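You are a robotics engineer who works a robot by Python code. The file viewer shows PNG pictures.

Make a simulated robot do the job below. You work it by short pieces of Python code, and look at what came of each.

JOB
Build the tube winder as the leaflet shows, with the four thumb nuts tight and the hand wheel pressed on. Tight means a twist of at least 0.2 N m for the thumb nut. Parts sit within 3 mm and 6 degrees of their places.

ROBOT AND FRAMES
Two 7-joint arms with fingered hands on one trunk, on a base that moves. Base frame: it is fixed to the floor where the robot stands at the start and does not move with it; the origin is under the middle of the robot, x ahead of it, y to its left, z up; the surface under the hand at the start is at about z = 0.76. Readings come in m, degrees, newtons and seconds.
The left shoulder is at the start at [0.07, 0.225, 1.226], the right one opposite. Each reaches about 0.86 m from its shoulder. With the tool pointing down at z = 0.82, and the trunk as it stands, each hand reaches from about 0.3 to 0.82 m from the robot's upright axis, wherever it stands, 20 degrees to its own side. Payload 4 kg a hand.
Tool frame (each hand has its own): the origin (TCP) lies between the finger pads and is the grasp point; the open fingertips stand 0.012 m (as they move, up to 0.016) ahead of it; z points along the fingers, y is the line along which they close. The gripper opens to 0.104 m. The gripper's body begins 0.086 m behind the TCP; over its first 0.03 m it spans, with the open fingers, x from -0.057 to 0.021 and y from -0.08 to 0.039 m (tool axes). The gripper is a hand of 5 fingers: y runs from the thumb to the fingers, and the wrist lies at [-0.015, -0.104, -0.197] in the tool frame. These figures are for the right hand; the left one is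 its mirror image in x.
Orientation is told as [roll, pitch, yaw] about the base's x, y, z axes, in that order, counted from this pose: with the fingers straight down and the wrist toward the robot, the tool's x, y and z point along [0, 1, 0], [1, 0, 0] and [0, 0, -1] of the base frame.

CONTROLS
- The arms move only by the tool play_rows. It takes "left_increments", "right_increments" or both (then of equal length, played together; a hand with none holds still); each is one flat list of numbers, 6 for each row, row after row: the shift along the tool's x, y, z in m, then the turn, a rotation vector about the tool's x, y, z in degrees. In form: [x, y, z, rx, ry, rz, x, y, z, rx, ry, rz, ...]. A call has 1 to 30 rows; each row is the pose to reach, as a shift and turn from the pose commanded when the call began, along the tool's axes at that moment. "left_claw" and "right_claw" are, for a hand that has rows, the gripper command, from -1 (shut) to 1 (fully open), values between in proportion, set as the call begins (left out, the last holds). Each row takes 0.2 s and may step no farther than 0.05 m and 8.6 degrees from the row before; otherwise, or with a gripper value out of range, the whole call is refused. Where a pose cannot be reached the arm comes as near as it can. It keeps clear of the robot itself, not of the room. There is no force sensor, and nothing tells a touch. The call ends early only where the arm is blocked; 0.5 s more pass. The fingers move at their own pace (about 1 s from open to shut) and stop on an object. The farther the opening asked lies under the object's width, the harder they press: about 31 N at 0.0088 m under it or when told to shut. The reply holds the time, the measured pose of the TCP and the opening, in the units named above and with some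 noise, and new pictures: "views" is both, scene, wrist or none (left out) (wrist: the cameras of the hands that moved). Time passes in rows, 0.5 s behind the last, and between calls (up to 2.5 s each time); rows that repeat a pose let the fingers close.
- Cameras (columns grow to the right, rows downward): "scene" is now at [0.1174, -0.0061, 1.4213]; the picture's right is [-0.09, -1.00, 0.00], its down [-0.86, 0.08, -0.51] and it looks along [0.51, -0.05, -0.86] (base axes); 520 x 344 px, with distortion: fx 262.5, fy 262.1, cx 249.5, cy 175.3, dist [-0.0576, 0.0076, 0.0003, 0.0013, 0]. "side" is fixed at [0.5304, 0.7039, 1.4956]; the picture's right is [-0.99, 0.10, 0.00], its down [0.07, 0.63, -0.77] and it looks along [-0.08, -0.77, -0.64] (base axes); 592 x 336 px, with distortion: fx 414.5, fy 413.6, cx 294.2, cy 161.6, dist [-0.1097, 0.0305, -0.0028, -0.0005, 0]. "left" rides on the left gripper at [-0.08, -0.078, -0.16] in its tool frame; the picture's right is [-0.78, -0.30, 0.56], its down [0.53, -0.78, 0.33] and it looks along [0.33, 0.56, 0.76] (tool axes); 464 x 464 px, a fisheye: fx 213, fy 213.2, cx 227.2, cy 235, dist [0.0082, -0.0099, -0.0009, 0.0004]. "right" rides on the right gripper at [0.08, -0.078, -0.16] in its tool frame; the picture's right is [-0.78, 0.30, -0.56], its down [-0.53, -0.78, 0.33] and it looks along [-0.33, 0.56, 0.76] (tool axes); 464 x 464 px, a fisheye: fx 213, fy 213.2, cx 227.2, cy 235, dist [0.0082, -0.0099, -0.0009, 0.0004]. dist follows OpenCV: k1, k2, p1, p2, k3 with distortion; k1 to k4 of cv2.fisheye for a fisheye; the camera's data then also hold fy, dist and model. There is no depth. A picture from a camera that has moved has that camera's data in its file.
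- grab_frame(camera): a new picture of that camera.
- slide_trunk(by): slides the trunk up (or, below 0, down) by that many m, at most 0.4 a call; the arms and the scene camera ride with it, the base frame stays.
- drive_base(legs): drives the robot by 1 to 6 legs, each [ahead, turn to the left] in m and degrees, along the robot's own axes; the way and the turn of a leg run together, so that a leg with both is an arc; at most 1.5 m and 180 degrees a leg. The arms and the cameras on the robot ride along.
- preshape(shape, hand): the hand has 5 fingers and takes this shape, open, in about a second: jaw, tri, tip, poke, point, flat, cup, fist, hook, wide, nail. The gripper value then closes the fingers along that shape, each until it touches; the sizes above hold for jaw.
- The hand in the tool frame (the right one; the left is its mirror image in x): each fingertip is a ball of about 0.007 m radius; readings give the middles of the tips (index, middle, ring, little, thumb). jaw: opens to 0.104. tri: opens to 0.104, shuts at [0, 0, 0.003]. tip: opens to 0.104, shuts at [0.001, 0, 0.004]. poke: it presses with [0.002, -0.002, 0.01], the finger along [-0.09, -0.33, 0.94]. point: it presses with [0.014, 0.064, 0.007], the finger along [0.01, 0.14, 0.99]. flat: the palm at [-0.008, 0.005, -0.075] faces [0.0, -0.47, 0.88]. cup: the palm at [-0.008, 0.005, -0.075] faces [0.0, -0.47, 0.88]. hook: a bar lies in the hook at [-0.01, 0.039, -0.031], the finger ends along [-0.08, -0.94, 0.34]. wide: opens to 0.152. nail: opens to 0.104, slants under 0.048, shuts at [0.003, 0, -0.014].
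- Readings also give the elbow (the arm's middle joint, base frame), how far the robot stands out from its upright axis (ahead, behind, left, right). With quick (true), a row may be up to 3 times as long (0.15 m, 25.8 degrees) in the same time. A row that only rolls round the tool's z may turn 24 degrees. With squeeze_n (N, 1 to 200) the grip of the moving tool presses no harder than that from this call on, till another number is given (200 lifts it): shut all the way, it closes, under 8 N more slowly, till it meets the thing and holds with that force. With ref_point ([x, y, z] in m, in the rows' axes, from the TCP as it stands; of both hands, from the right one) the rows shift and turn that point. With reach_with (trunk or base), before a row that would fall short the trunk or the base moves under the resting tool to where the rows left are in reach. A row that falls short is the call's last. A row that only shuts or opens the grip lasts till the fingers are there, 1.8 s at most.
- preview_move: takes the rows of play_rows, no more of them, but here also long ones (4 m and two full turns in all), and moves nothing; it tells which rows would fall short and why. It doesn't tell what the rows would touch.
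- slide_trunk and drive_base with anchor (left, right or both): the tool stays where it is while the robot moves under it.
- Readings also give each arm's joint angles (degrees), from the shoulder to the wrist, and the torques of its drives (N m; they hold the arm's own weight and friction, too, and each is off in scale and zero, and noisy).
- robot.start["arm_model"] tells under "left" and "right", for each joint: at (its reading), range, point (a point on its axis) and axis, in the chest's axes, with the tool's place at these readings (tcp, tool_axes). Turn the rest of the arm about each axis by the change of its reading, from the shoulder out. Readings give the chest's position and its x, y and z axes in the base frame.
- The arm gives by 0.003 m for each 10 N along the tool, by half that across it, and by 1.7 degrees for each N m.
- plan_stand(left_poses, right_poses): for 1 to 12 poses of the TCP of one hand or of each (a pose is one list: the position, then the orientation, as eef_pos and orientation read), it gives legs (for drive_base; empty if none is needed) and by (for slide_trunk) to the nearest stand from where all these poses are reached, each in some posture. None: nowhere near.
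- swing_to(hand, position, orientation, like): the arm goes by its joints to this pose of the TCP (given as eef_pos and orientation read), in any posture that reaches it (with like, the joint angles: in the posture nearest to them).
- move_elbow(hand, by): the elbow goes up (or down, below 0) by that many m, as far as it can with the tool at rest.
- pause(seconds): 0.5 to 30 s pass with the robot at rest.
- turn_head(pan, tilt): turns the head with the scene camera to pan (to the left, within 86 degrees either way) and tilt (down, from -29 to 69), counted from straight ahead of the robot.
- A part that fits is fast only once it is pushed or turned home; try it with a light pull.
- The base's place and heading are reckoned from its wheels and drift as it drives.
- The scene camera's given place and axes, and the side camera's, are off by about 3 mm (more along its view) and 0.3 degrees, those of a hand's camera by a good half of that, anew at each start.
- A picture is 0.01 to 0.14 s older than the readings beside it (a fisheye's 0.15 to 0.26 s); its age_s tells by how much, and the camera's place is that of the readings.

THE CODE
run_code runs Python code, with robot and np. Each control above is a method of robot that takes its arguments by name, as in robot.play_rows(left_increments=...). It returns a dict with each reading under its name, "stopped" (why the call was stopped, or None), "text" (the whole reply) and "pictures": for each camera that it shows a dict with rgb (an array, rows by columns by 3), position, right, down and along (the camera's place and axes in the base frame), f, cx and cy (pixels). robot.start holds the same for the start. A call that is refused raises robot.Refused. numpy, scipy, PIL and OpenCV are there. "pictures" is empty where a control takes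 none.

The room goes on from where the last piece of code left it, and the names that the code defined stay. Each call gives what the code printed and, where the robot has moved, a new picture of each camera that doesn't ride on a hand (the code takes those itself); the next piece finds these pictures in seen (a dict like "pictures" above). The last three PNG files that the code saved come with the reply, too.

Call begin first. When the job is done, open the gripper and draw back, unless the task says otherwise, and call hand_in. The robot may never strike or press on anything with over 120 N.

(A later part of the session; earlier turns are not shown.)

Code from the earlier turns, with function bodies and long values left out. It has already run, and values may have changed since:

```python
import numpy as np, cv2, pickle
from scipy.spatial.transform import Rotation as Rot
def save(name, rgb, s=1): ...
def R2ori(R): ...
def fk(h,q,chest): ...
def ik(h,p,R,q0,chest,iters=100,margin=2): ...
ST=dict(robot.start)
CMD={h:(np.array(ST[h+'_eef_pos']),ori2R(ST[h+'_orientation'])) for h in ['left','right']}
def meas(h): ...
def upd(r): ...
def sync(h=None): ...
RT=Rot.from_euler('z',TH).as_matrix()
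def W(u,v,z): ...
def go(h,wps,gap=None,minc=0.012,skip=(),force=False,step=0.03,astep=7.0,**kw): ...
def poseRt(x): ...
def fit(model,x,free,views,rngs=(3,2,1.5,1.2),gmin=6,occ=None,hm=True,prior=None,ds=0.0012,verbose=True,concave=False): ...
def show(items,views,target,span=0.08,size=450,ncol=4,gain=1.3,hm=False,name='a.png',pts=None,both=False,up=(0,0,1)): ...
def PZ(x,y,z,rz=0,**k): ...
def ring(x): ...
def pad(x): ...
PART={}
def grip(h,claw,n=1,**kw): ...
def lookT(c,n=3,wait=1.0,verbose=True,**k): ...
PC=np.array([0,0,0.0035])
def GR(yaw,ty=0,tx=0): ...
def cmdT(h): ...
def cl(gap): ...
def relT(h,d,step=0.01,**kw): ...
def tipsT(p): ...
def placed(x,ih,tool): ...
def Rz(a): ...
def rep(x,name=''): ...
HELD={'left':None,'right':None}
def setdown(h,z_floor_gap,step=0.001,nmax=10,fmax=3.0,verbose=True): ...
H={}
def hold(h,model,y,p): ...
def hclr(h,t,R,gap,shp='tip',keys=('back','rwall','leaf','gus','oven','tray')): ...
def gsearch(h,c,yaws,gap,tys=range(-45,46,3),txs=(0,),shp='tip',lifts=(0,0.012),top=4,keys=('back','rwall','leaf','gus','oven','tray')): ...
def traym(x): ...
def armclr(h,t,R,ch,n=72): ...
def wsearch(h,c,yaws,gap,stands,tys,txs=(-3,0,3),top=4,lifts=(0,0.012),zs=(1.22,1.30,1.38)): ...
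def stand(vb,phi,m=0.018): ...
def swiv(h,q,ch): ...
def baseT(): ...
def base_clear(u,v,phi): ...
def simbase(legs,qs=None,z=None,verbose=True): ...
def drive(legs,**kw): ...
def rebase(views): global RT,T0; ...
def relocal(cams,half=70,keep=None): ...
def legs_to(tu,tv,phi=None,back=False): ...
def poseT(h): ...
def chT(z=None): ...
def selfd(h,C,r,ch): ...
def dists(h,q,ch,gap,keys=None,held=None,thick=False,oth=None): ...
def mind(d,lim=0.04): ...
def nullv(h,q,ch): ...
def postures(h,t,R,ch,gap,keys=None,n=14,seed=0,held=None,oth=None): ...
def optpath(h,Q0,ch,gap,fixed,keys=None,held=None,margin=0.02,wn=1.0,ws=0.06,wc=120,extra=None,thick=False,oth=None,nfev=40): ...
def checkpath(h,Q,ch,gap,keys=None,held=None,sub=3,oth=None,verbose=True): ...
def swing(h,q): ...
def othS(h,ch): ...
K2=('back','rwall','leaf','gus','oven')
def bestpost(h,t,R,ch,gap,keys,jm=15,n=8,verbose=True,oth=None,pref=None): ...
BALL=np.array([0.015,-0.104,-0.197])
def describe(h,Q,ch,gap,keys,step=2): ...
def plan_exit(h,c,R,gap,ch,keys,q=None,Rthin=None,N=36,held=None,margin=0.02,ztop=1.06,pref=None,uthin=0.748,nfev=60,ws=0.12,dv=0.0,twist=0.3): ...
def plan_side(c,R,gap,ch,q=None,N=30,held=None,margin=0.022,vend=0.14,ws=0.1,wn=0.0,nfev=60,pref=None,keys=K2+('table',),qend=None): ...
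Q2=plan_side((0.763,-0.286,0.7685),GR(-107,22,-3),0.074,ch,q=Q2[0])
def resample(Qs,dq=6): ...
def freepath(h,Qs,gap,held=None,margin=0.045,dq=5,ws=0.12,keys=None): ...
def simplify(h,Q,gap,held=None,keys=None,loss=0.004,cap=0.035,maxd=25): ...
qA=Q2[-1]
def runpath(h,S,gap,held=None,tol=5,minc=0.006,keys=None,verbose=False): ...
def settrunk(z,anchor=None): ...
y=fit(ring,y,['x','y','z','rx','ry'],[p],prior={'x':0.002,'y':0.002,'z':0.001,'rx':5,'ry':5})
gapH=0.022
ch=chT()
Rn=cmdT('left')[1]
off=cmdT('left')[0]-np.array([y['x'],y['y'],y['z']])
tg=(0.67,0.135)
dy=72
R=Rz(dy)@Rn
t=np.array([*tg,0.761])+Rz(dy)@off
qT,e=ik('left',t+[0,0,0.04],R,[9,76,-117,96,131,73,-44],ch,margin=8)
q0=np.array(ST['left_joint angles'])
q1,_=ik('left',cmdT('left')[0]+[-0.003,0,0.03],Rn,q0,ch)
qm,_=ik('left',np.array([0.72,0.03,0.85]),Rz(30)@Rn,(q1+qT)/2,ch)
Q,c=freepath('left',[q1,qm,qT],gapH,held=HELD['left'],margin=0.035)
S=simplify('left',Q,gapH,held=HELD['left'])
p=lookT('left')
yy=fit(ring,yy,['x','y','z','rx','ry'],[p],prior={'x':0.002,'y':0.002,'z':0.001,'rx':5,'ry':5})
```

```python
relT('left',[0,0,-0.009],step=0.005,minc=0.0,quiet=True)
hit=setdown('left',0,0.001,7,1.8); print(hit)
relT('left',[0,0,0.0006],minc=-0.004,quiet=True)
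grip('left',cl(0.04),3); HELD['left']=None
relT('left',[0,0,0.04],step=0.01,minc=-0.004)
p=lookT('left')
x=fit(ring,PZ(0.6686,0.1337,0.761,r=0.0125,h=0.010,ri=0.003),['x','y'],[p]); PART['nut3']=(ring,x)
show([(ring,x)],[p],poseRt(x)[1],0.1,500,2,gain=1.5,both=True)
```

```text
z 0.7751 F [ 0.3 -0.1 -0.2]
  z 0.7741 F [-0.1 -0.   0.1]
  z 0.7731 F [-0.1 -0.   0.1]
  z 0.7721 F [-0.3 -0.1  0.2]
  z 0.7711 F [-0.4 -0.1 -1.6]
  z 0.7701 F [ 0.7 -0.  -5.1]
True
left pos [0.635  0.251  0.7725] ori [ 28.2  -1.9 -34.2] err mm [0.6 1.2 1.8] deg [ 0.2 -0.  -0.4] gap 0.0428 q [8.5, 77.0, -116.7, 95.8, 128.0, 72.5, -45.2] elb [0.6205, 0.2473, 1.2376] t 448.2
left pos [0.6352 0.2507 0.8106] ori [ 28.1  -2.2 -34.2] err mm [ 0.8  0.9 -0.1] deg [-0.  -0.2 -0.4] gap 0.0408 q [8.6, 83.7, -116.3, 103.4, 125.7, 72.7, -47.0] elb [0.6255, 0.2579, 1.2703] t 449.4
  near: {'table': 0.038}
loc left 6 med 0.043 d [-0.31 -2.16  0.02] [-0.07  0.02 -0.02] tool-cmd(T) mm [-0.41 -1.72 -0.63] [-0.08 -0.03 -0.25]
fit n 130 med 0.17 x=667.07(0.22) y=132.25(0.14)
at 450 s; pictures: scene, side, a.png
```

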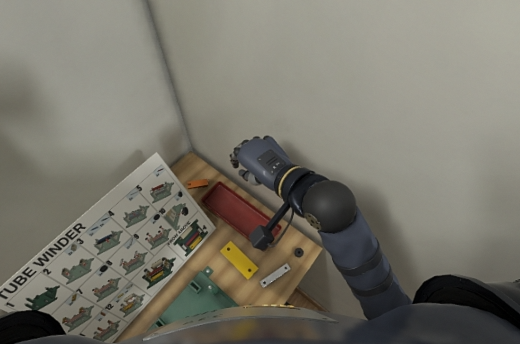

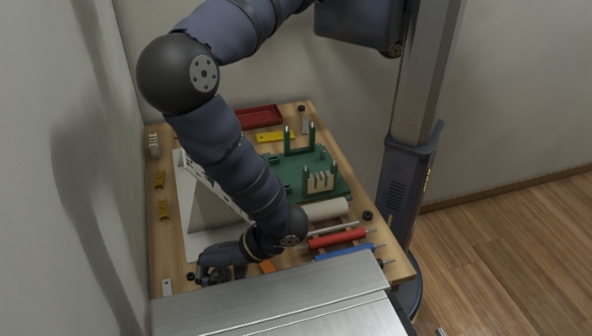

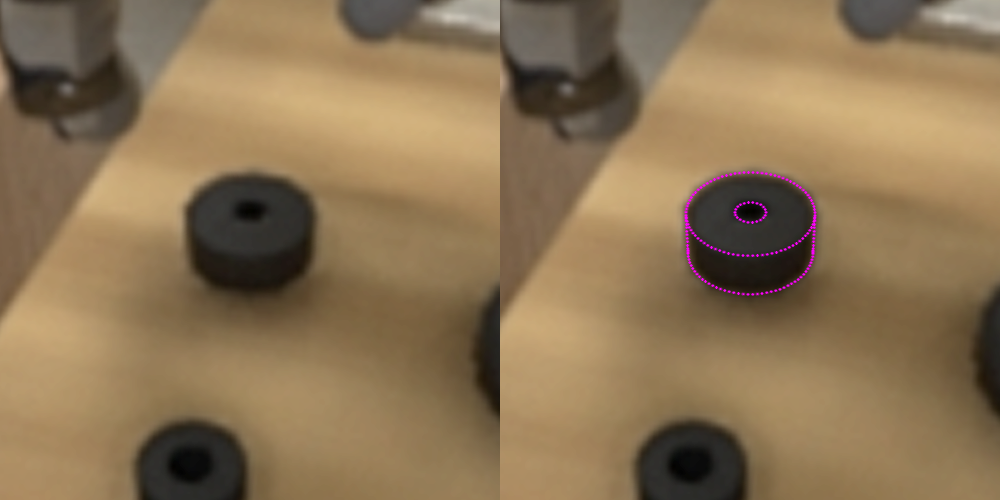

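```python
ch=chT(); print(ch[0]); describe('left',Q2,ch,0.074,K2+('table',),2)
print(np.round(qA))
```

```text
[ 0.2161 -0.1903  1.3264]
0 [  63.   56. -131.   86.   99.   19.  -53.] [ 0.762 -0.286  0.767] [  22.   -3. -107.] ball [ 0.738 -0.159  0.95 ] {'back': 12, 'table': -6, 'leaf': 12, 'gus': 14}
2 [  66.   60. -132.   90.   91.   21.  -54.] [ 0.762 -0.29   0.796] [  27.   -5. -113.] ball [ 0.738 -0.149  0.969] {'back': 16, 'table': 22, 'leaf': 14, 'gus': 17}
4 [  68.   65. -132.   95.   75.   31.  -52.] [ 0.756 -0.303  0.847] [  39.  -12. -123.] ball [ 0.735 -0.128  0.984] {'back': 17, 'leaf': 15, 'gus': 18}
6 [  68.   69. -132.   96.   61.   41.  -54.] [ 0.749 -0.309  0.899] [  55.  -14. -136.] ball [ 0.739 -0.108  0.996] {'back': 17, 'leaf': 21, 'gus': 15}
8 [  68.   72. -132.   95.   49.   45.  -57.] [ 0.743 -0.29   0.905] [  61.   -9. -145.] ball [ 0.747 -0.085  0.995] {'back': 17, 'leaf': 22, 'gus': 15}
10 [  66.   74. -132.   95.   46.   46.  -56.] [ 0.741 -0.266  0.898] [  61.   -8. -146.] ball [ 0.747 -0.063  0.993] {'back': 19, 'gus': 17}
12 [  65.   76. -132.   95.   46.   47.  -54.] [ 0.741 -0.244  0.895] [  59.   -9. -143.] ball [ 0.743 -0.042  0.991] {'back': 21, 'leaf': 21}
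14 [  63.   78. -132.   94.   46.   49.  -52.] [ 0.742 -0.221  0.891] [  57.  -11. -141.] ball [ 0.74  -0.021  0.991] {'back': 20, 'leaf': 18}
16 [  62.   80. -132.   94.   45.   50.  -49.] [ 0.745 -0.198  0.888] [  55.  -12. -138.] ball [0.738 0.001 0.991] {'back': 19, 'leaf': 18}
18 [  60.   83. -132.   94.   46.   51.  -48.] [ 0.746 -0.174  0.886] [  52.  -13. -135.] ball [0.733 0.022 0.993] {'back': 20, 'leaf': 19}
20 [  59.   85. -132.   94.   47.   52.  -46.] [ 0.747 -0.151  0.886] [  50.  -13. -131.] ball [0.728 0.043 0.996] {'back': 21}
22 [  58.   87. -132.   94.   47.   53.  -44.] [ 0.75  -0.126  0.887] [  49.  -14. -128.] ball [0.724 0.065 1.   ] {'back': 20, 'gus': 18}
24 [  56.   90. -132.   94.   48.   53.  -43.] [ 0.753 -0.101  0.887] [  47.  -13. -124.] ball [0.72  0.086 1.005] {'back': 18, 'gus': 17}
26 [  54.   91. -132.   93.   48.   53.  -43.] [ 0.753 -0.073  0.882] [  45.  -11. -122.] ball [0.714 0.107 1.008] {'back': 20, 'gus': 19}
28 [  53.   93. -132.   92.   47.   53.  -43.] [ 0.753 -0.045  0.879] [  44.   -9. -121.] ball [0.71  0.129 1.013] {'back': 21}
[  52.   94. -132.   92.   47.   53.  -43.]
at 450 s; pictures: none, as the robot has not moved
```

```python
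def tipoff(h,gap): return np.array([0,gap/2+0.007,0.004])
res=[]
for yaw in range(-115,-84,5):
  for ty in range(15,40,3):
    for tx in (-9,-3,3,9):
      R=GR(yaw,ty,tx); ds=[]
      for c in [(0.783,-0.195,0.771),(0.768,-0.195,0.771),(0.783,-0.195,0.79)]:
        t=np.array(c)-R@tipoff('left',0.0); ds.append(hclr('left',t,R,0.0,'tip',K2))
      d={k:min(x[k] for x in ds) for k in ds[0]}; res.append((min(d.values()),yaw,ty,tx,{k:round(v*1000) for k,v in d.items() if v<0.03}))
res.sort(key=lambda o:-o[0])
for o in res[:8]:
    R=GR(*o[1:4]); t=np.array((0.783,-0.195,0.771))-R@tipoff('left',0.0)
    print(o[1:],np.round(t+R@BALL,3)); bestpost('left',t,R,ch,0.0,K2,n=3,pref=Q2[0])
```

```text
(-115, 39, -3, {'back': 8, 'gus': 13}) [ 0.729 -0.038  0.931]
[  53.   67. -129.   84.   80.   37.  -58.] {'back': 8, 'leaf': -2, 'gus': 13} arm {'back': 35, 'leaf': -2} [0.713 0.048 1.229]
(-110, 39, -9, {'back': 6, 'gus': 11}) [ 0.721 -0.028  0.917]
[  50.   65. -129.   82.   83.   45.  -54.] {'back': 6, 'leaf': -8, 'gus': 13} arm {'back': 39, 'leaf': -8} [0.711 0.045 1.219]
(-115, 39, -9, {'back': 6, 'gus': 21}) [ 0.736 -0.024  0.917]
[  51.   65. -131.   80.   75.   45.  -49.] {'back': 6, 'leaf': 3, 'gus': 22} arm {'back': 31, 'leaf': 3} [0.713 0.042 1.22 ]
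(-115, 36, -3, {'back': 5, 'gus': 11}) [ 0.738 -0.042  0.936]
[  54.   67. -129.   84.   76.   34.  -53.] {'back': 5, 'leaf': 5, 'gus': 14} arm {'back': 30, 'leaf': 5} [0.714 0.049 1.233]
(-110, 39, -3, {'back': 9, 'leaf': 24, 'gus': 3}) [ 0.716 -0.043  0.931]
[  54.   66. -132.   87.   91.   39.  -65.] {'back': 9, 'leaf': -10, 'gus': 3} arm {'back': 35, 'leaf': -10} [0.715 0.044 1.229]
(-110, 36, -9, {'back': 3, 'gus': 12}) [ 0.73  -0.031  0.923]
[  51.   66. -129.   82.   80.   42.  -49.] {'back': 3, 'leaf': -2, 'gus': 12} arm {'back': 35, 'leaf': -2} [0.712 0.046 1.224]
(-115, 39, 3, {'back': 9, 'leaf': 23, 'gus': 3}) [ 0.722 -0.054  0.942]
[  56.   67. -131.   89.   91.   31.  -71.] {'back': 9, 'leaf': -3, 'gus': 3} arm {'back': 34, 'leaf': -3} [0.716 0.046 1.236]
(-105, 36, -9, {'back': 3, 'leaf': 24, 'gus': 3}) [ 0.716 -0.036  0.923]
[  52.   65. -132.   85.   90.   43.  -55.] {'back': 3, 'leaf': -11, 'gus': 3} arm {'back': 36, 'leaf': -11} [0.714 0.042 1.224]
at 450 s; pictures: none, as the robot has not moved
```

```python
THB=np.array([0,-0.007,0.003])
res=[]
for yaw in range(-120,-94,4):
  for ty in range(12,34,3):
    for tx in (-12,-6,0):
      R=GR(yaw,ty,tx); ds=[]
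      for c in [(0.761,-0.207,0.770),(0.750,-0.204,0.770),(0.761,-0.207,0.79)]:
        t=np.array(c)-R@THB; ds.append(hclr('left',t,R,0.0,'tip',K2))
      d={k:min(x[k] for x in ds) for k in ds[0]}; res.append((min(d.values()),yaw,ty,tx,{k:round(v*1000) for k,v in d.items() if v<0.03}))
res.sort(key=lambda o:-o[0])
for o in res[:6]:
    R=GR(*o[1:4]); t=np.array((0.755,-0.205,0.770))-R@THB
    print(o[1:],np.round(t+R@BALL,3)); bestpost('left',t,R,ch,0.0,K2,n=3,pref=Q2[0])
print('direct grasp by yaw')
for yaw in (-95,-100,-105,-110):
    o=gsearch('left',(0.759,-0.169,0.769),[yaw],0.074,range(9,36,2),(-6,-3,0),top=1)[0]
    R=GR(*o[1:4]); bestpost('left',np.array((0.759,-0.169,0.769))-R@PC,R,ch,0.074,K2,n=3,pref=Q2[0])
```

```text
(-120, 30, -12, {'back': 14, 'gus': 8}) [ 0.746 -0.047  0.927]
[  53.   65. -129.   81.   58.   39.  -32.] {'back': 20, 'leaf': 10, 'gus': 9} arm {'back': 23, 'leaf': 10} [0.716 0.038 1.224]
(-120, 33, -12, {'back': 22, 'gus': 8}) [ 0.737 -0.043  0.922]
[  54.   64. -132.   81.   65.   42.  -39.] {'back': 28, 'leaf': 4, 'gus': 8} arm {'back': 29, 'leaf': 4} [0.717 0.034 1.222]
(-120, 27, -12, {'back': 5, 'gus': 10}) [ 0.755 -0.051  0.931]
[  55.   65. -129.   80.   54.   38.  -25.] {'back': 11, 'leaf': 16, 'gus': 12} arm {'back': 17, 'leaf': 16} [0.718 0.036 1.227]
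(-116, 24, -12, {'back': 6, 'gus': 4}) [ 0.753 -0.055  0.935]
[  55.   65. -129.   81.   55.   35.  -23.] {'back': 12, 'leaf': 16, 'gus': 7} arm {'back': 18, 'leaf': 16} [0.718 0.037 1.229]
(-120, 24, -6, {'back': 5, 'gus': 1}) [ 0.755 -0.071  0.948]
[  56.   66. -126.   84.   48.   26.  -21.] {'back': 11, 'leaf': 19, 'gus': 3} arm {'back': 17, 'leaf': 19} [0.718 0.041 1.235]
(-116, 27, -12, {'back': 16, 'gus': 1}) [ 0.744 -0.051  0.931]
[  56.   65. -132.   82.   63.   38.  -31.] {'back': 22, 'leaf': 9, 'gus': 2} arm {'back': 24, 'leaf': 9} [0.719 0.035 1.228]
direct grasp by yaw
   left -2.7 -95 13 -6 {'back': 4, 'leaf': 1, 'gus': -3} [ 0.739 -0.043  0.956]
[  58.   70. -130.   88.   74.   24.  -23.] {'back': 4, 'leaf': 7, 'gus': -3} arm {'back': 28, 'leaf': 11} [0.714 0.059 1.248]
   left 6.7 -100 15 -6 {'back': 7, 'leaf': 7, 'gus': 7} [ 0.744 -0.04   0.955]
[  57.   70. -129.   87.   67.   24.  -21.] {'back': 7, 'leaf': 13, 'gus': 7} arm {'back': 26, 'leaf': 14} [0.713 0.06  1.247]
   left 11.9 -105 19 -6 {'back': 12, 'leaf': 13, 'gus': 14} [ 0.742 -0.036  0.952]
[  56.   70. -129.   87.   66.   27.  -26.] {'back': 12, 'leaf': 12, 'gus': 14} arm {'back': 27, 'leaf': 12} [0.713 0.06  1.246]
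   left 19.2 -110 25 -6 {'back': 19, 'leaf': 19, 'gus': 21} [ 0.734 -0.029  0.945]
[  55.   70. -130.   87.   68.   30.  -36.] {'back': 19, 'leaf': 5, 'gus': 21} arm {'back': 33, 'leaf': 5} [0.712 0.06  1.242]
at 450 s; pictures: none, as the robot has not moved
```

```python
gapP=0.074
cP=np.array((0.760,-0.169,0.770)); RP=GR(-110,23,-6)
qP=bestpost('left',cP-RP@PC,RP,ch,gapP,K2,n=3,pref=Q2[0])
qP,_=ik('left',cP-RP@PC,RP,qP+[-3,0,4,0,0,0,0],ch); print(np.round(qP),mind(dists('left',qP,ch,gapP)))
qA2=np.array([46,93.5,-126,92,48,53.5,-43.3])
Q1=plan_side(cP,RP,gapP,ch,q=qP,qend=qA2,N=16,vend=0.137)
describe('left',Q1,ch,gapP,K2+('table',),1)
```

```text
[  56.   70. -130.   86.   64.   29.  -30.] {'back': 16, 'leaf': 11, 'gus': 22} arm {'back': 27, 'leaf': 11} [0.713 0.059 1.244]
[  54.   71. -127.   86.   62.   28.  -29.] {'back': 16, 'table': -2, 'leaf': 10, 'gus': 22}
path clearance mm {'back': (16, 0), 'table': (10, 0), 'leaf': (12, 0), 'gus': (19, 9)}
0 [  54.   71. -127.   86.   62.   28.  -29.] [ 0.759 -0.168  0.773] [  23.   -6. -110.] ball [ 0.742 -0.031  0.949] {'back': 16, 'table': -2, 'leaf': 10, 'gus': 22}
1 [  56.   73. -127.   89.   61.   27.  -29.] [ 0.759 -0.168  0.785] [  23.   -6. -110.] ball [ 0.742 -0.031  0.961] {'back': 16, 'table': 10, 'leaf': 12}
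2 [  57.   74. -129.   88.   56.   30.  -29.] [ 0.76  -0.164  0.794] [  26.   -7. -114.] ball [ 0.745 -0.019  0.964] {'back': 18, 'table': 18, 'leaf': 15}
3 [  57.   75. -129.   88.   54.   32.  -29.] [ 0.76  -0.154  0.797] [  27.   -7. -116.] ball [ 0.746 -0.007  0.965] {'back': 18, 'table': 20, 'leaf': 15}
4 [  56.   76. -129.   88.   53.   34.  -29.] [ 0.76  -0.145  0.802] [  28.   -8. -116.] ball [0.744 0.005 0.968] {'back': 18, 'leaf': 16}
5 [  55.   78. -129.   89.   52.   36.  -30.] [ 0.759 -0.135  0.808] [  29.   -8. -116.] ball [0.741 0.017 0.971] {'back': 19, 'leaf': 18}
6 [  54.   80. -129.   89.   52.   38.  -31.] [ 0.757 -0.126  0.814] [  30.   -9. -116.] ball [0.737 0.029 0.974] {'back': 21, 'leaf': 21}
7 [  54.   81. -129.   90.   52.   39.  -32.] [ 0.756 -0.117  0.82 ] [  31.  -10. -116.] ball [0.734 0.041 0.977] {'back': 22}
8 [  53.   83. -128.   90.   52.   41.  -33.] [ 0.757 -0.107  0.827] [  32.  -10. -116.] ball [0.731 0.053 0.981] {'back': 21, 'gus': 21}
9 [  52.   84. -128.   91.   52.   43.  -34.] [ 0.758 -0.097  0.835] [  34.  -10. -116.] ball [0.728 0.065 0.986] {'back': 20, 'gus': 20}
10 [  51.   86. -127.   91.   51.   45.  -35.] [ 0.758 -0.088  0.842] [  35.  -11. -116.] ball [0.726 0.077 0.99 ] {'back': 19, 'gus': 19}
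11 [  50.   88. -127.   91.   51.   47.  -36.] [ 0.758 -0.077  0.849] [  36.  -10. -116.] ball [0.722 0.089 0.995] {'back': 19, 'gus': 19}
12 [  49.   89. -127.   91.   50.   48.  -38.] [ 0.756 -0.066  0.855] [  38.  -10. -117.] ball [0.719 0.101 0.999] {'back': 20, 'gus': 20}
13 [  48.   90. -127.   92.   49.   50.  -40.] [ 0.755 -0.055  0.862] [  40.  -10. -118.] ball [0.715 0.113 1.004] {'back': 21, 'gus': 21}
14 [  47.   92. -126.   92.   49.   52.  -41.] [ 0.754 -0.045  0.87 ] [  42.   -9. -119.] ball [0.711 0.125 1.01 ] {'back': 21}
15 [  46.   94. -126.   92.   48.   54.  -43.] [ 0.754 -0.036  0.879] [  44.   -8. -120.] ball [0.709 0.135 1.016] {'back': 20}
at 450 s; pictures: none, as the robot has not moved
```

```python
relT('left',[0,0,0.03],claw=cl(gapP),quiet=True)
q0=np.array(ST['left_joint angles'])
Q,c=freepath('left',[q0,qA2],gapP,margin=0.035)
S=simplify('left',Q,gapP); runpath('left',S,gapP)
S=simplify('left',Q1[::-1][:9],gapP); print(len(S)); runpath('left',S,gapP,verbose=True)
pa=lookT('left')
S=simplify('left',Q1[::-1][8:14],gapP); print(len(S)); runpath('left',S,gapP,verbose=True)
pb=lookT('left')
PAD=dict(a=0.0328,b=0.0106,h=0.010,ai=0.0275,bi=0.0075,rp=0.0025,hp=0.015)
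x1=PZ(0.761,-0.169,0.761,91,**PAD)
show([(pad,x1)],[pa,pb],[0.761,-0.169,0.768],0.11,500,2,gain=1.8,both=True); save('b.png',pb['rgb'],2)
```

```text
path clearance mm {'back': (20, 15), 'leaf': (31, 8), 'gus': (27, 15)}
  dt 1.4 off [-12.5   1.1  12.4   1.5   0.2   0.    0. ] elbow mm 8 err [-0.1 -0.4 -2.6] {'back': 22}
left at [ 0.754 -0.036  0.875] [  43.6   -8.3 -120.2] q [33.5, 94.6, -113.6, 93.5, 48.2, 53.5, -43.3] {'back': 21, 'gus': 24}
3
  dt 0.8 off [-12.9  -0.6  12.   -0.2   1.3   0.8  -0.6] elbow mm 5 err [-0.1 -1.3 -0.9] {'back': 19, 'gus': 23}
  dt 1.2 off [-6.7 -0.1  7.3 -0.7 -1.2 -0.1  0.6] elbow mm 5 err [ 1.2 -0.   0.1] {'back': 20, 'gus': 18}
  dt 0.7 off [-7.1  0.8  8.1  0.4 -1.3 -1.   0.3] elbow mm 7 err [-0.4 -0.3 -0.2] {'back': 24, 'leaf': 23, 'gus': 19}
left at [ 0.755 -0.117  0.809] [  30.8   -9.6 -115.7] q [46.4, 81.9, -120.4, 90.2, 50.7, 38.4, -31.4] {'back': 24, 'leaf': 22, 'gus': 19}
loc left 0 med 0 d [0. 0. 0.] [0. 0. 0.] tool-cmd(T) mm [-0.41 -0.15 -0.15] [-0.16 -0.29  0.28]
2
  dt 0.3 off [-7.1  0.8  8.1  0.4 -1.3 -1.   0.3] elbow mm 7 err [-0.5  0.3  0.1] {'back': 24, 'leaf': 22, 'gus': 19}
  dt 1.0 off [-2.8  1.3  4.4  0.8 -3.1 -1.4  1.7] elbow mm 8 err [-0.6 -0.2  0. ] {'back': 19, 'table': 10, 'leaf': 12}
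left at [ 0.76  -0.164  0.782] [  26.    -6.8 -114.3] q [54.0, 75.0, -124.3, 89.1, 53.0, 28.7, -27.3] {'back': 18, 'table': 6, 'leaf': 11}
loc left 0 med 0 d [0. 0. 0.] [0. 0. 0.] tool-cmd(T) mm [-0.04 -1.07  0.67] [-0.25 -0.02 -0.17]
at 463 s; pictures: scene, side, a.png, b.png
```

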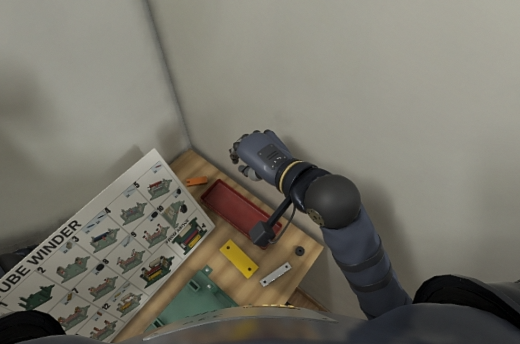

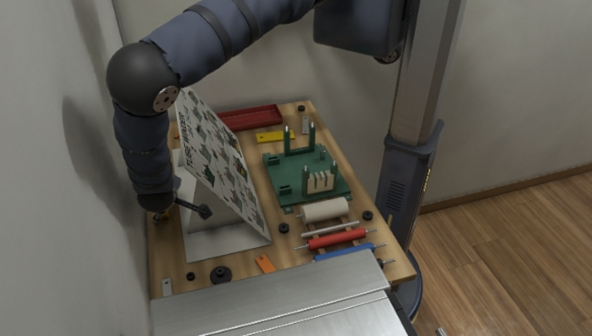

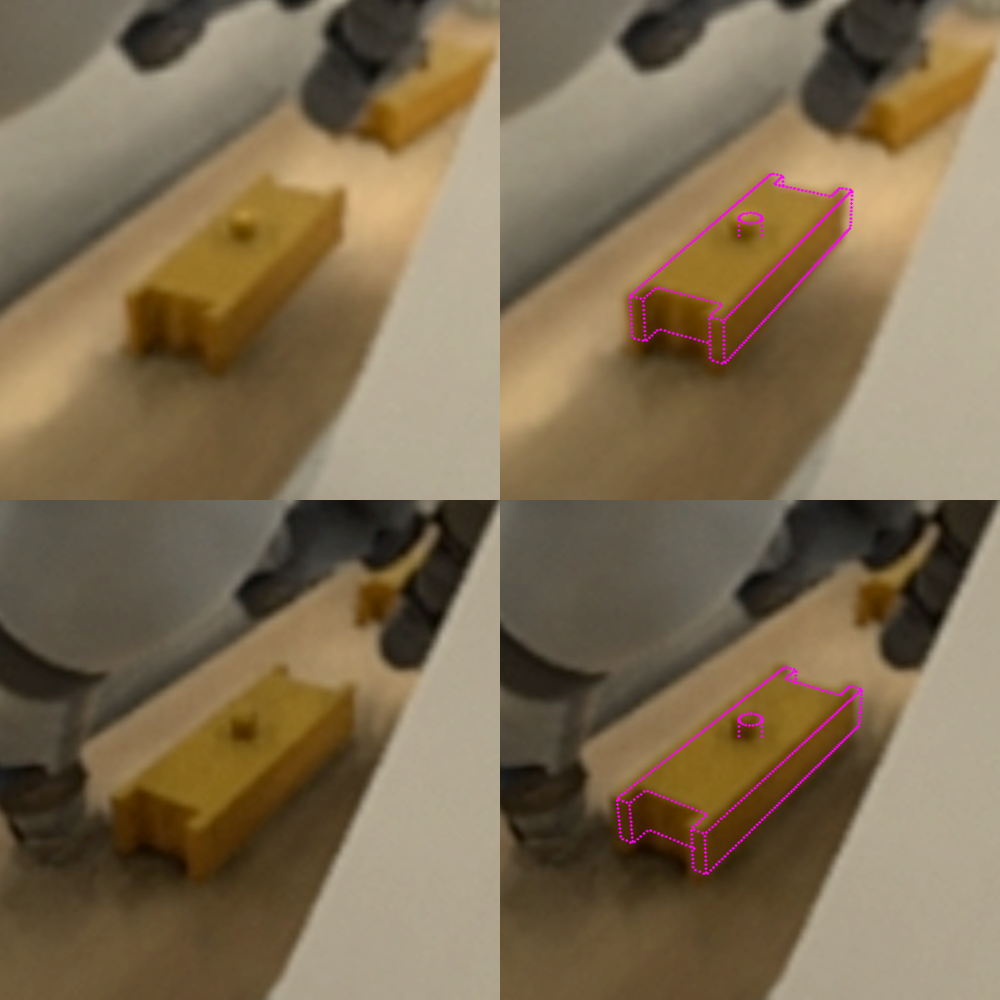

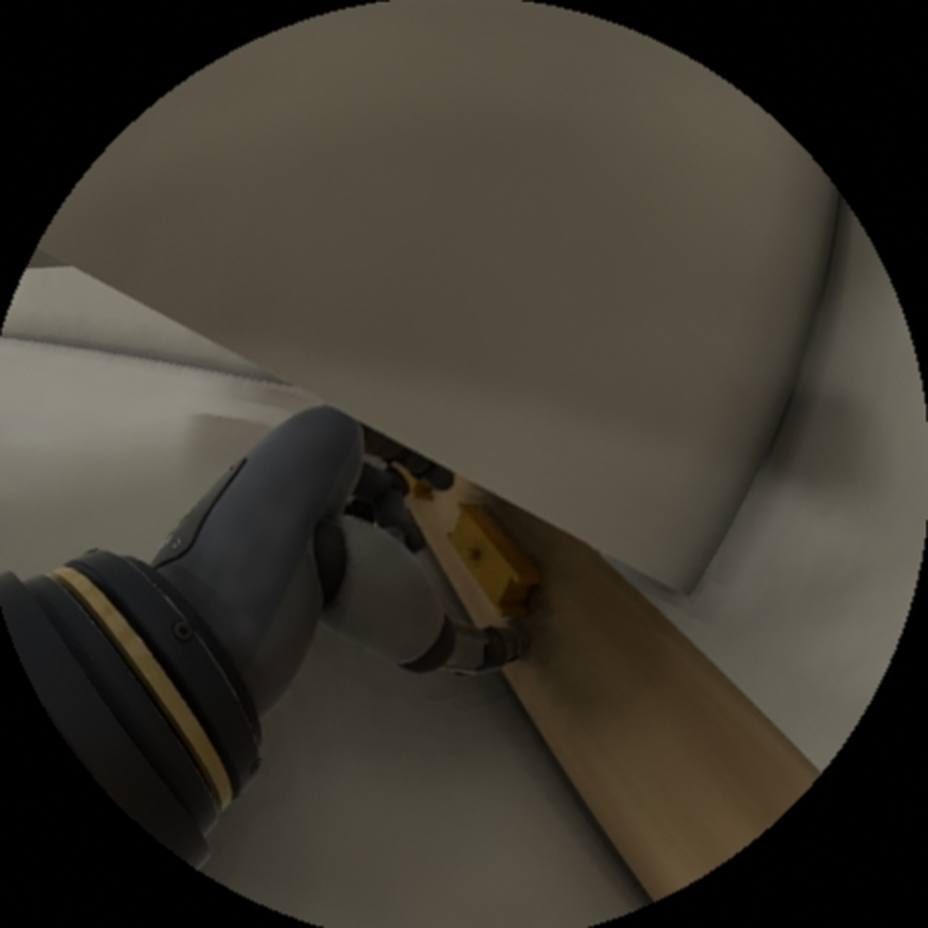

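```python
print(ST['chest position'],ch[0])
def runpath(h,S,gap,held=None,tol=5,minc=0.006,keys=None,verbose=False,ch0=None):
    "S: joint postures planned for the chest ch0; the tool poses are kept if the trunk drifts"
    ch0=ch0 or chT()
    for qp in S:
        cur=np.array(ST[h+'_joint angles']); ch=chT(); o=othS(h,ch); t,Rt,_,_=fk(h,qp,ch0)
        q,e=ik(h,t,Rt,qp,ch,margin=1)
        if np.linalg.norm(cmdT(h)[0]-t)<0.002 and Rot.from_matrix(cmdT(h)[1].T@Rt).magnitude()<0.01 and np.linalg.norm(swiv(h,q,ch)-swiv(h,cur,ch))<0.008: continue
        c=checkpath(h,[cur,q],ch,gap,keys,held,sub=6,oth=o,verbose=False)
        if c<minc or e>0.001: checkpath(h,[cur,q],ch,gap,keys,held,sub=6,oth=o); raise RuntimeError('segment too tight')
        p,R=W(*t),RT@Rt; t0=ST['time']; r=upd(robot.swing_to(hand=h,position=[float(a) for a in p],orientation=[float(a) for a in R2ori(R)],like=[float(a) for a in q])); CMD[h]=(p,R)
        c2=chT(); de=np.linalg.norm(swiv(h,q,ch)-swiv(h,ST[h+'_joint angles'],c2))
        if verbose or de>0.008: print('  dt',round(ST['time']-t0,1),'chest',round(c2[0][2],4),'elbow mm',round(de*1000),'err',np.round((meas(h)[0]-p)*1000,1),mind(dists(h,np.array(ST[h+'_joint angles']),c2,gap,keys,held),0.025))
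        if r['stopped'] or de>0.025: print('STOPPED',r['stopped']); sync(h); raise RuntimeError('stopped')
    print(h,'at',*poseT(h),'q',ST[h+'_joint angles'],'chest',round(chT()[0][2],4),mind(dists(h,np.array(ST[h+'_joint angles']),chT(),gap,keys,held),0.03))
x1=PZ(0.7615,-0.167,0.761,91,**PAD); x1['h']=0.011; x1['hp']=0.015
x1=fit(pad,x1,['x','y','rz','a','b','h','ai','bi','hp','rp'],[pa,pb],hm=False)
show([(pad,x1)],[pa,pb],[0.761,-0.169,0.768],0.09,500,2,gain=1.8,both=True)
print(np.round(tipsT(pb)[[0,4]]*1000,1))
```

```text
[0.2469, -0.1499, 1.3106] [ 0.2161 -0.1903  1.3264]
fit n 505 med 0.22 x=759.88(0.30) y=-164.71(0.54) rz=91.40(0.34) a=32.32(0.47) b=10.29(0.14) h=13.11(0.37) ai=26.66(0.43) bi=7.87(0.30) hp=17.65(0.62) rp=2.66(0.39)
[[ 742.9 -206.3  784.1]
 [ 779.7 -125.   774.8]]
at 463 s; pictures: a.png
```

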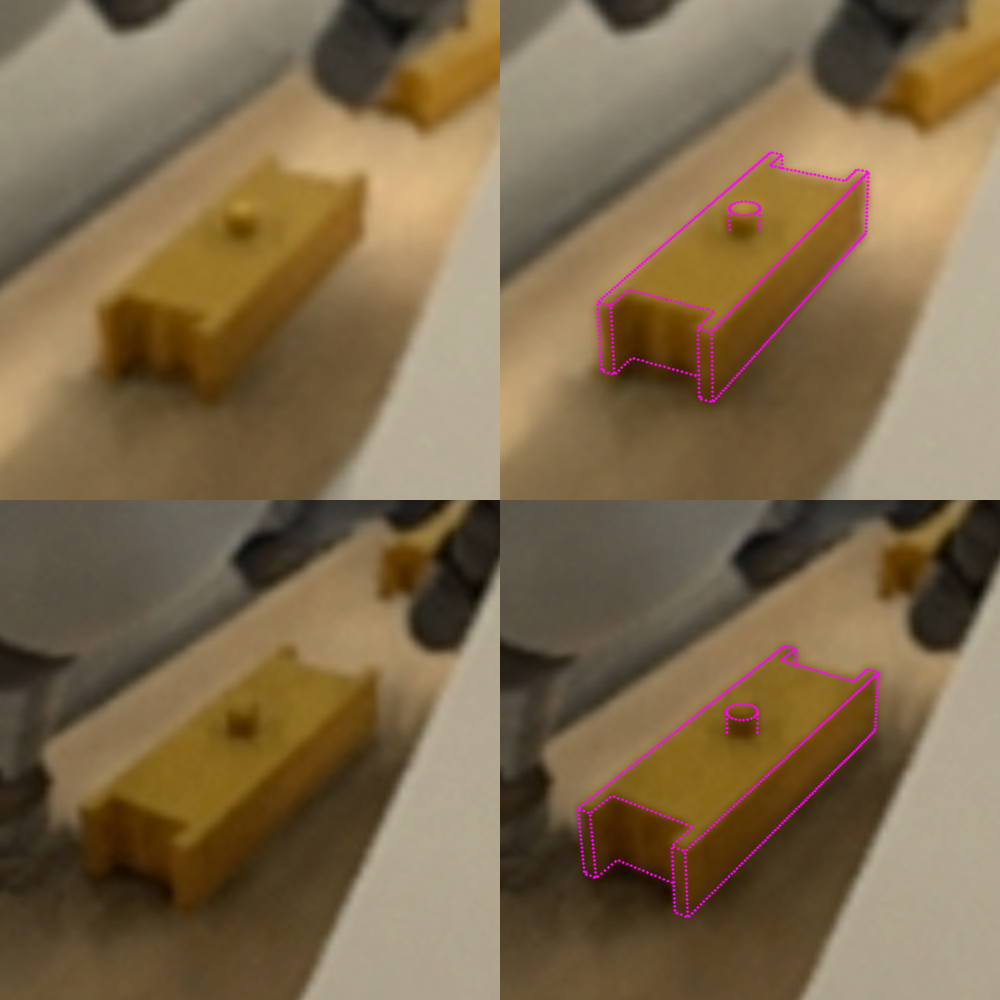

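```python
ch=chT(); qc=np.array(ST['left_joint angles'])
def tipsl(gap): return np.array([0,gap/2+0.007,0.004]),np.array([0,-gap/2-0.007,0.003])
def besttilt(tip,pos,yaw,gap,tx=-2.5,tys=range(8,38,2),q0=None,ch=None):
    out=[]; ch=ch or chT()
    for ty in tys:
        R=GR(yaw,ty,tx); t=np.array(pos)-R@tip; q,e=ik('left',t,R,qc if q0 is None else q0,ch)
        d=dists('left',q,ch,gap,K2); out.append((min(v.min() for v in d.values()),ty,mind(d,0.03),np.round(t,3),np.round(q)))
    return max(out,key=lambda o:o[0])[1:]
ix,th=tipsl(0.074)
for yaw in (-102,-106,-110,-114):
    print(yaw)
    print('  thumb first',besttilt(th,(0.759,-0.129,0.769),yaw,0.074)); print('     pushed  ',besttilt(th,(0.769,-0.130,0.769),yaw,0.074))
    print('  index first',besttilt(ix,(0.761,-0.2005,0.772),yaw,0.074)); print('     pulled  ',besttilt(ix,(0.751,-0.1995,0.772),yaw,0.074))
```

```text
-102
  thumb first (14, {'back': 16, 'leaf': 5, 'gus': -1}, array([ 0.749, -0.172,  0.774]), array([  57.,   74., -123.,   93.,   61.,   14.,  -19.]))
     pushed   (18, {'back': 10, 'leaf': 7, 'gus': -1}, array([ 0.759, -0.173,  0.774]), array([  52.,   75., -118.,   93.,   70.,   15.,  -32.]))
  index first (22, {'back': 4, 'leaf': 4, 'gus': 12}, array([ 0.769, -0.157,  0.774]), array([  49.,   76., -116.,   93.,   75.,   19.,  -40.]))
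     pulled   (16, {'back': 8, 'leaf': 12, 'gus': 15}, array([ 0.759, -0.156,  0.774]), array([  56.,   76., -123.,   92.,   60.,   17.,  -21.]))
-106
  thumb first (14, {'back': 20, 'leaf': 10, 'gus': 6}, array([ 0.746, -0.171,  0.774]), array([  61.,   73., -128.,   92.,   52.,   16.,  -12.]))
     pushed   (16, {'back': 12, 'leaf': 16, 'gus': 7}, array([ 0.756, -0.172,  0.774]), array([  59.,   73., -126.,   92.,   54.,   16.,  -16.]))
  index first (24, {'back': 4, 'leaf': 7, 'gus': 20}, array([ 0.772, -0.158,  0.774]), array([  50.,   76., -118.,   91.,   68.,   20.,  -37.]))
     pulled   (20, {'back': 10, 'leaf': 11, 'gus': 20}, array([ 0.762, -0.157,  0.774]), array([  54.,   76., -122.,   92.,   61.,   19.,  -27.]))
-110
  thumb first (14, {'back': 15, 'leaf': 15, 'gus': 14}, array([ 0.743, -0.17 ,  0.774]), array([  64.,   72., -133.,   91.,   44.,   18.,   -7.]))
     pushed   (18, {'back': 18, 'leaf': 17, 'gus': 14}, array([ 0.753, -0.171,  0.774]), array([  60.,   73., -127.,   91.,   51.,   18.,  -17.]))
  index first (26, {'back': 5, 'leaf': 10, 'gus': 28}, array([ 0.774, -0.158,  0.774]), array([  52.,   75., -120.,   90.,   62.,   22.,  -34.]))
     pulled   (22, {'back': 11, 'leaf': 14, 'gus': 27}, array([ 0.765, -0.158,  0.774]), array([  55.,   75., -124.,   90.,   56.,   21.,  -25.]))
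-114
  thumb first (16, {'back': 16, 'leaf': 19, 'gus': 18}, array([ 0.74 , -0.169,  0.774]), array([  64.,   73., -133.,   91.,   42.,   19.,   -8.]))
     pushed   (20, {'back': 18, 'leaf': 17, 'gus': 20}, array([ 0.75 , -0.17 ,  0.774]), array([  60.,   73., -128.,   91.,   48.,   20.,  -18.]))
  index first (32, {'back': 1, 'leaf': 3}, array([ 0.777, -0.159,  0.773]), array([  48.,   75., -118.,   89.,   64.,   27.,  -43.]))
     pulled   (26, {'back': 11, 'leaf': 12}, array([ 0.767, -0.158,  0.774]), array([  54.,   75., -123.,   89.,   55.,   24.,  -30.]))
at 463 s; pictures: none, as the robot has not moved
```

```python
ft=np.array(ST['left_fingertips']); ix,th=ft[0],ft[4]; print(ix,th)
def tipgo(h,tip,lst,**kw):
    return go(h,[(W(*(np.array(pos)-R@tip)),RT@R) for pos,R in lst],**kw)
R=GR(-110,15,-2.5)
tipgo('left',th,[((0.770,-0.121,0.778),GR(-112,20,-5)),((0.759,-0.121,0.776),R),((0.759,-0.122,0.7705),R)],step=0.005,astep=2,minc=0.001)
p=lookT('left'); tp=tipsT(p)[[0,4]]; print(np.round(tp*1000,1))
xx=fit(pad,x1,['x','y','rz'],[p],hm=True)
show([(pad,xx)],[p],[0.761,-0.155,0.768],0.11,600,2,gain=1.8,both=True,pts=list(tp))
```

```text
[-0.0001  0.044   0.0042] [ 0.0005 -0.0457  0.0027]
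left pos [ 0.7603 -0.0316  0.7748] ori [ 15.1  -2.2 -99.9] err mm [ 0.5 -0.1 -0.2] deg [ 0.3 -0.1 -0.1] gap 0.0753 q [57.1, 73.9, -124.7, 91.4, 42.2, 17.3, -7.7] elb [0.6863, 0.1973, 1.2487] t 464.9
  near: {'back': 0.021, 'table': 0.003, 'leaf': 0.011, 'gus': 0.015}
loc left 0 med 0 d [0. 0. 0.] [0. 0. 0.] tool-cmd(T) mm [-0.79 -1.17 -0.68] [ 0.07 -0.18 -0.16]
[[ 727.2 -207.3  772. ]
 [ 758.3 -123.2  769.9]]
fit n 77 med 0.23 x=759.66(0.47) y=-164.16(0.45) rz=92.39(1.25)
at 466 s; pictures: scene, side, a.png
```

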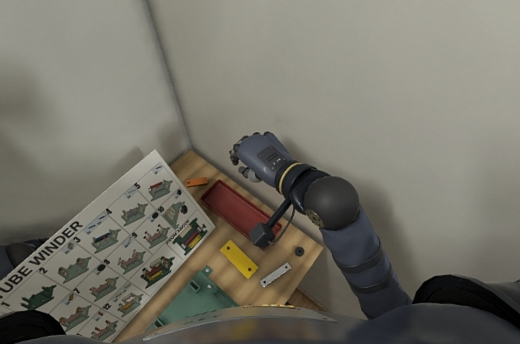

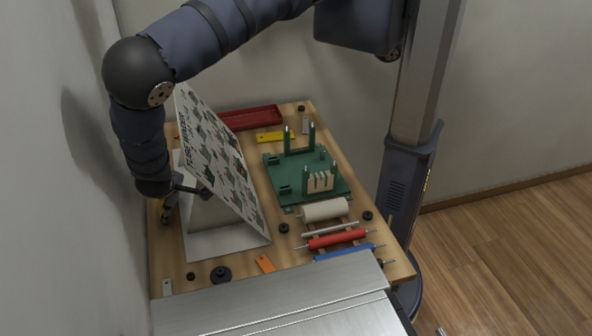

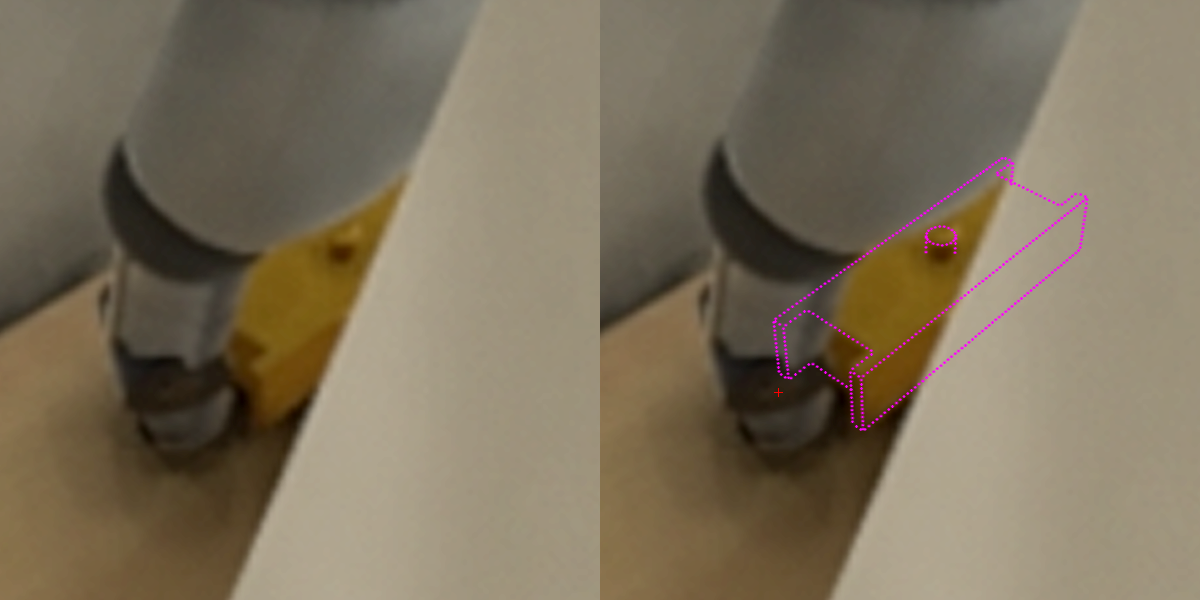

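```python
tipgo('left',th,[((0.7595,-0.1298,0.7705),R),((0.766,-0.1305,0.7705),GR(-110,17.5,-2.5)),((0.772,-0.1315,0.7705),GR(-109,19,-2.5))],step=0.002,astep=1,minc=0.001)
p=lookT('left'); tp=tipsT(p)[[0,4]]; print(np.round(tp*1000,1))
xx=dict(x1,x=0.7635,y=-0.166,rz=78.)
show([(pad,xx)],[p],[0.761,-0.16,0.768],0.11,600,2,gain=1.8,both=True,pts=list(tp))
```

```text
left pos [ 0.7745 -0.0386  0.7738] ori [ 18.8  -2.5 -98.9] err mm [-0.4  0.1 -1.1] deg [ 0.   0.2 -0.1] gap 0.0753 q [51.3, 73.9, -117.1, 90.7, 48.4, 16.2, -16.0] elb [0.679, 0.2018, 1.2391] t 468.6
  near: {'back': 0.017, 'table': 0.003, 'leaf': 0.014, 'gus': 0.011}
loc left 0 med 0 d [0. 0. 0.] [0. 0. 0.] tool-cmd(T) mm [ 0.83 -0.35 -0.67] [ 0.23  0.2  -0.28]
[[ 743.3 -216.6  772. ]
 [ 773.  -131.9  769.9]]
at 470 s; pictures: scene, side, a.png
```

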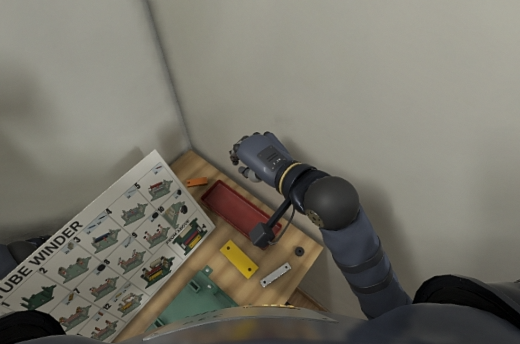

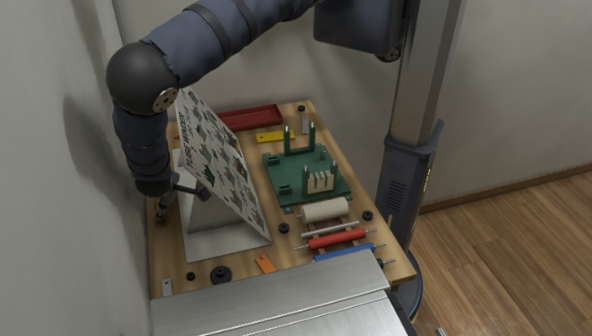

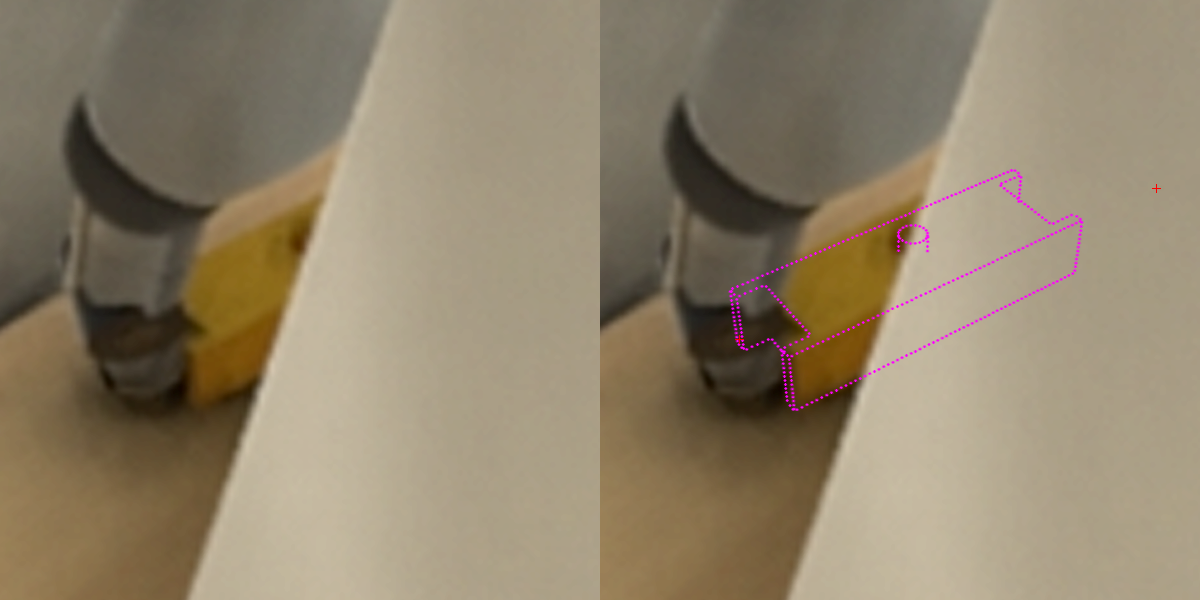

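```python
def occg(p,Pw,Pl):
    c=np.asarray(p['position']); ok=np.ones(len(Pw),bool)
    for v,u in [(-0.078,0.712),(-0.332,0.715)]:
        s=(v-c[1])/(Pw[:,1]-c[1]); X=c+s[:,None]*(Pw-c)
        ok&=~((s>0)&(s<1)&((X[:,0]-u)*0.955+(X[:,2]-0.763)*0.296<0.0012))
    return ok
for rz0 in (74,80):
    xx=fit(pad,dict(x1,x=0.7645,y=-0.165,rz=float(rz0)),['x','y','rz'],[p],occ=occg,hm=True)
show([(pad,xx)],[p],[0.766,-0.15,0.768],0.08,600,2,gain=1.8,both=True,pts=list(tp))
```

```text
fit n 91 med 0.36 x=766.21(0.29) y=-165.04(0.44) rz=82.93(0.97)
fit n 97 med 0.27 x=766.23(0.30) y=-165.74(0.40) rz=83.49(0.96)
at 470 s; pictures: a.png
```

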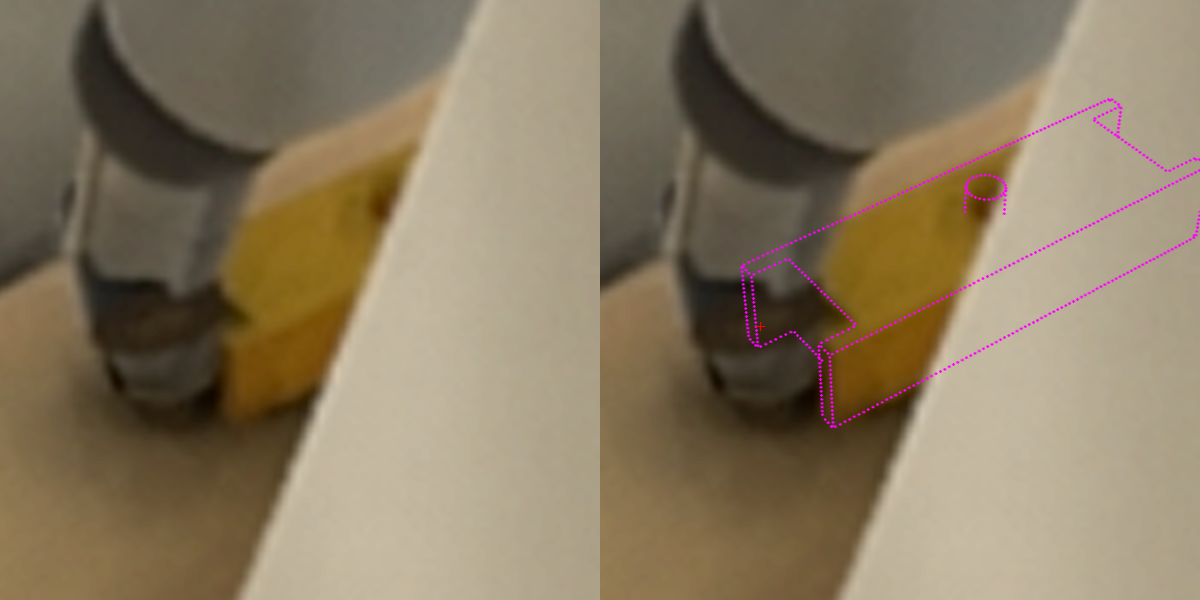

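```python
qc=np.array(ST['left_joint angles']); mid=(ix+th)/2
for yaw in (-102,-103,-104,-105): print(yaw,besttilt(mid,(0.7652,-0.1650,0.7708),yaw,0.075,tys=range(12,28)))
```

```text
-102 (19, {'back': 6, 'leaf': 6, 'gus': 6}, array([ 0.764, -0.165,  0.774]), array([  42.,   75., -106.,   92.,   63.,   14.,  -28.]))
-103 (19, {'back': 6, 'leaf': 8, 'gus': 8}, array([ 0.764, -0.165,  0.774]), array([  43.,   75., -108.,   91.,   60.,   15.,  -25.]))
-104 (20, {'back': 8, 'leaf': 7, 'gus': 9}, array([ 0.764, -0.165,  0.774]), array([  43.,   75., -108.,   91.,   61.,   15.,  -27.]))
-105 (20, {'back': 8, 'leaf': 9, 'gus': 11}, array([ 0.764, -0.165,  0.774]), array([  44.,   75., -110.,   91.,   58.,   16.,  -25.]))
at 470 s; pictures: none, as the robot has not moved
```

```python
R=GR(-103.5,19.5,-2.5)
tipgo('left',mid,[((0.7652,-0.1650,0.7706),R)],step=0.003,astep=1.5,minc=0.001)
grip('left',-1,1,squeeze_n=5); grip('left',-1,2)
p=lookT('left'); tp=tipsT(p)[[0,4]]; print(np.round(tp*1000,1))
m=tp.mean(0); a=np.degrees(np.arctan2(*(tp[1]-tp[0])[[1,0]])); print(m,a)
xx=fit(pad,dict(x1,x=m[0],y=m[1],rz=a+2),['x','y','rz'],[p],occ=occg,hm=True)
show([(pad,xx)],[p],[0.766,-0.16,0.768],0.1,600,2,gain=1.8,both=True,pts=list(tp))
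```

```text
left pos [ 0.781  -0.0294  0.7752] ori [ 19.4  -2.4 -93.2] err mm [-0.  -0.7  1.4] deg [0.1 0.1 0.1] gap 0.0752 q [43.0, 75.4, -108.2, 91.4, 61.0, 15.1, -26.6] elb [0.6698, 0.2138, 1.2372] t 470.8
  near: {'back': 0.007, 'table': 0.002, 'leaf': 0.007, 'gus': 0.009}
left pos [ 0.7809 -0.0289  0.7751] ori [ 19.4  -2.4 -93.2] err mm [-0.1 -0.2  1.3] deg [0.1 0.1 0.1] gap 0.0514 q [43.1, 75.4, -108.2, 91.4, 61.0, 15.1, -26.6] elb [0.6698, 0.2138, 1.2372] t 473.5
left pos [ 0.7807 -0.0291  0.775 ] ori [ 19.3  -2.4 -93.1] err mm [-0.3 -0.4  1.2] deg [0.1 0.2 0.2] gap 0.051 q [43.1, 75.4, -108.2, 91.5, 61.0, 14.9, -26.7] elb [0.6698, 0.2138, 1.2372] t 474.1
loc left 0 med 0 d [0. 0. 0.] [0. 0. 0.] tool-cmd(T) mm [ 0.86 -0.26 -0.25] [ 0.19 -0.    0.16]
[[ 758.5 -197.3  771.2]
 [ 773.9 -135.2  769.6]]
[ 0.7662 -0.1663  0.7704] 76.11037688145572
numpy/_core/fromnumeric.py:3860: RuntimeWarning: Mean of empty slice.
  return _methods._mean(a, axis=axis, dtype=dtype,
numpy/_core/_methods.py:144: RuntimeWarning: invalid value encountered in scalar divide
  ret = ret.dtype.type(ret / rcount)
fit n 0 med nan x=766.19(5.00) y=-166.26(5.00) rz=78.11(10.00)
at 475 s; pictures: scene, side, a.png
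```

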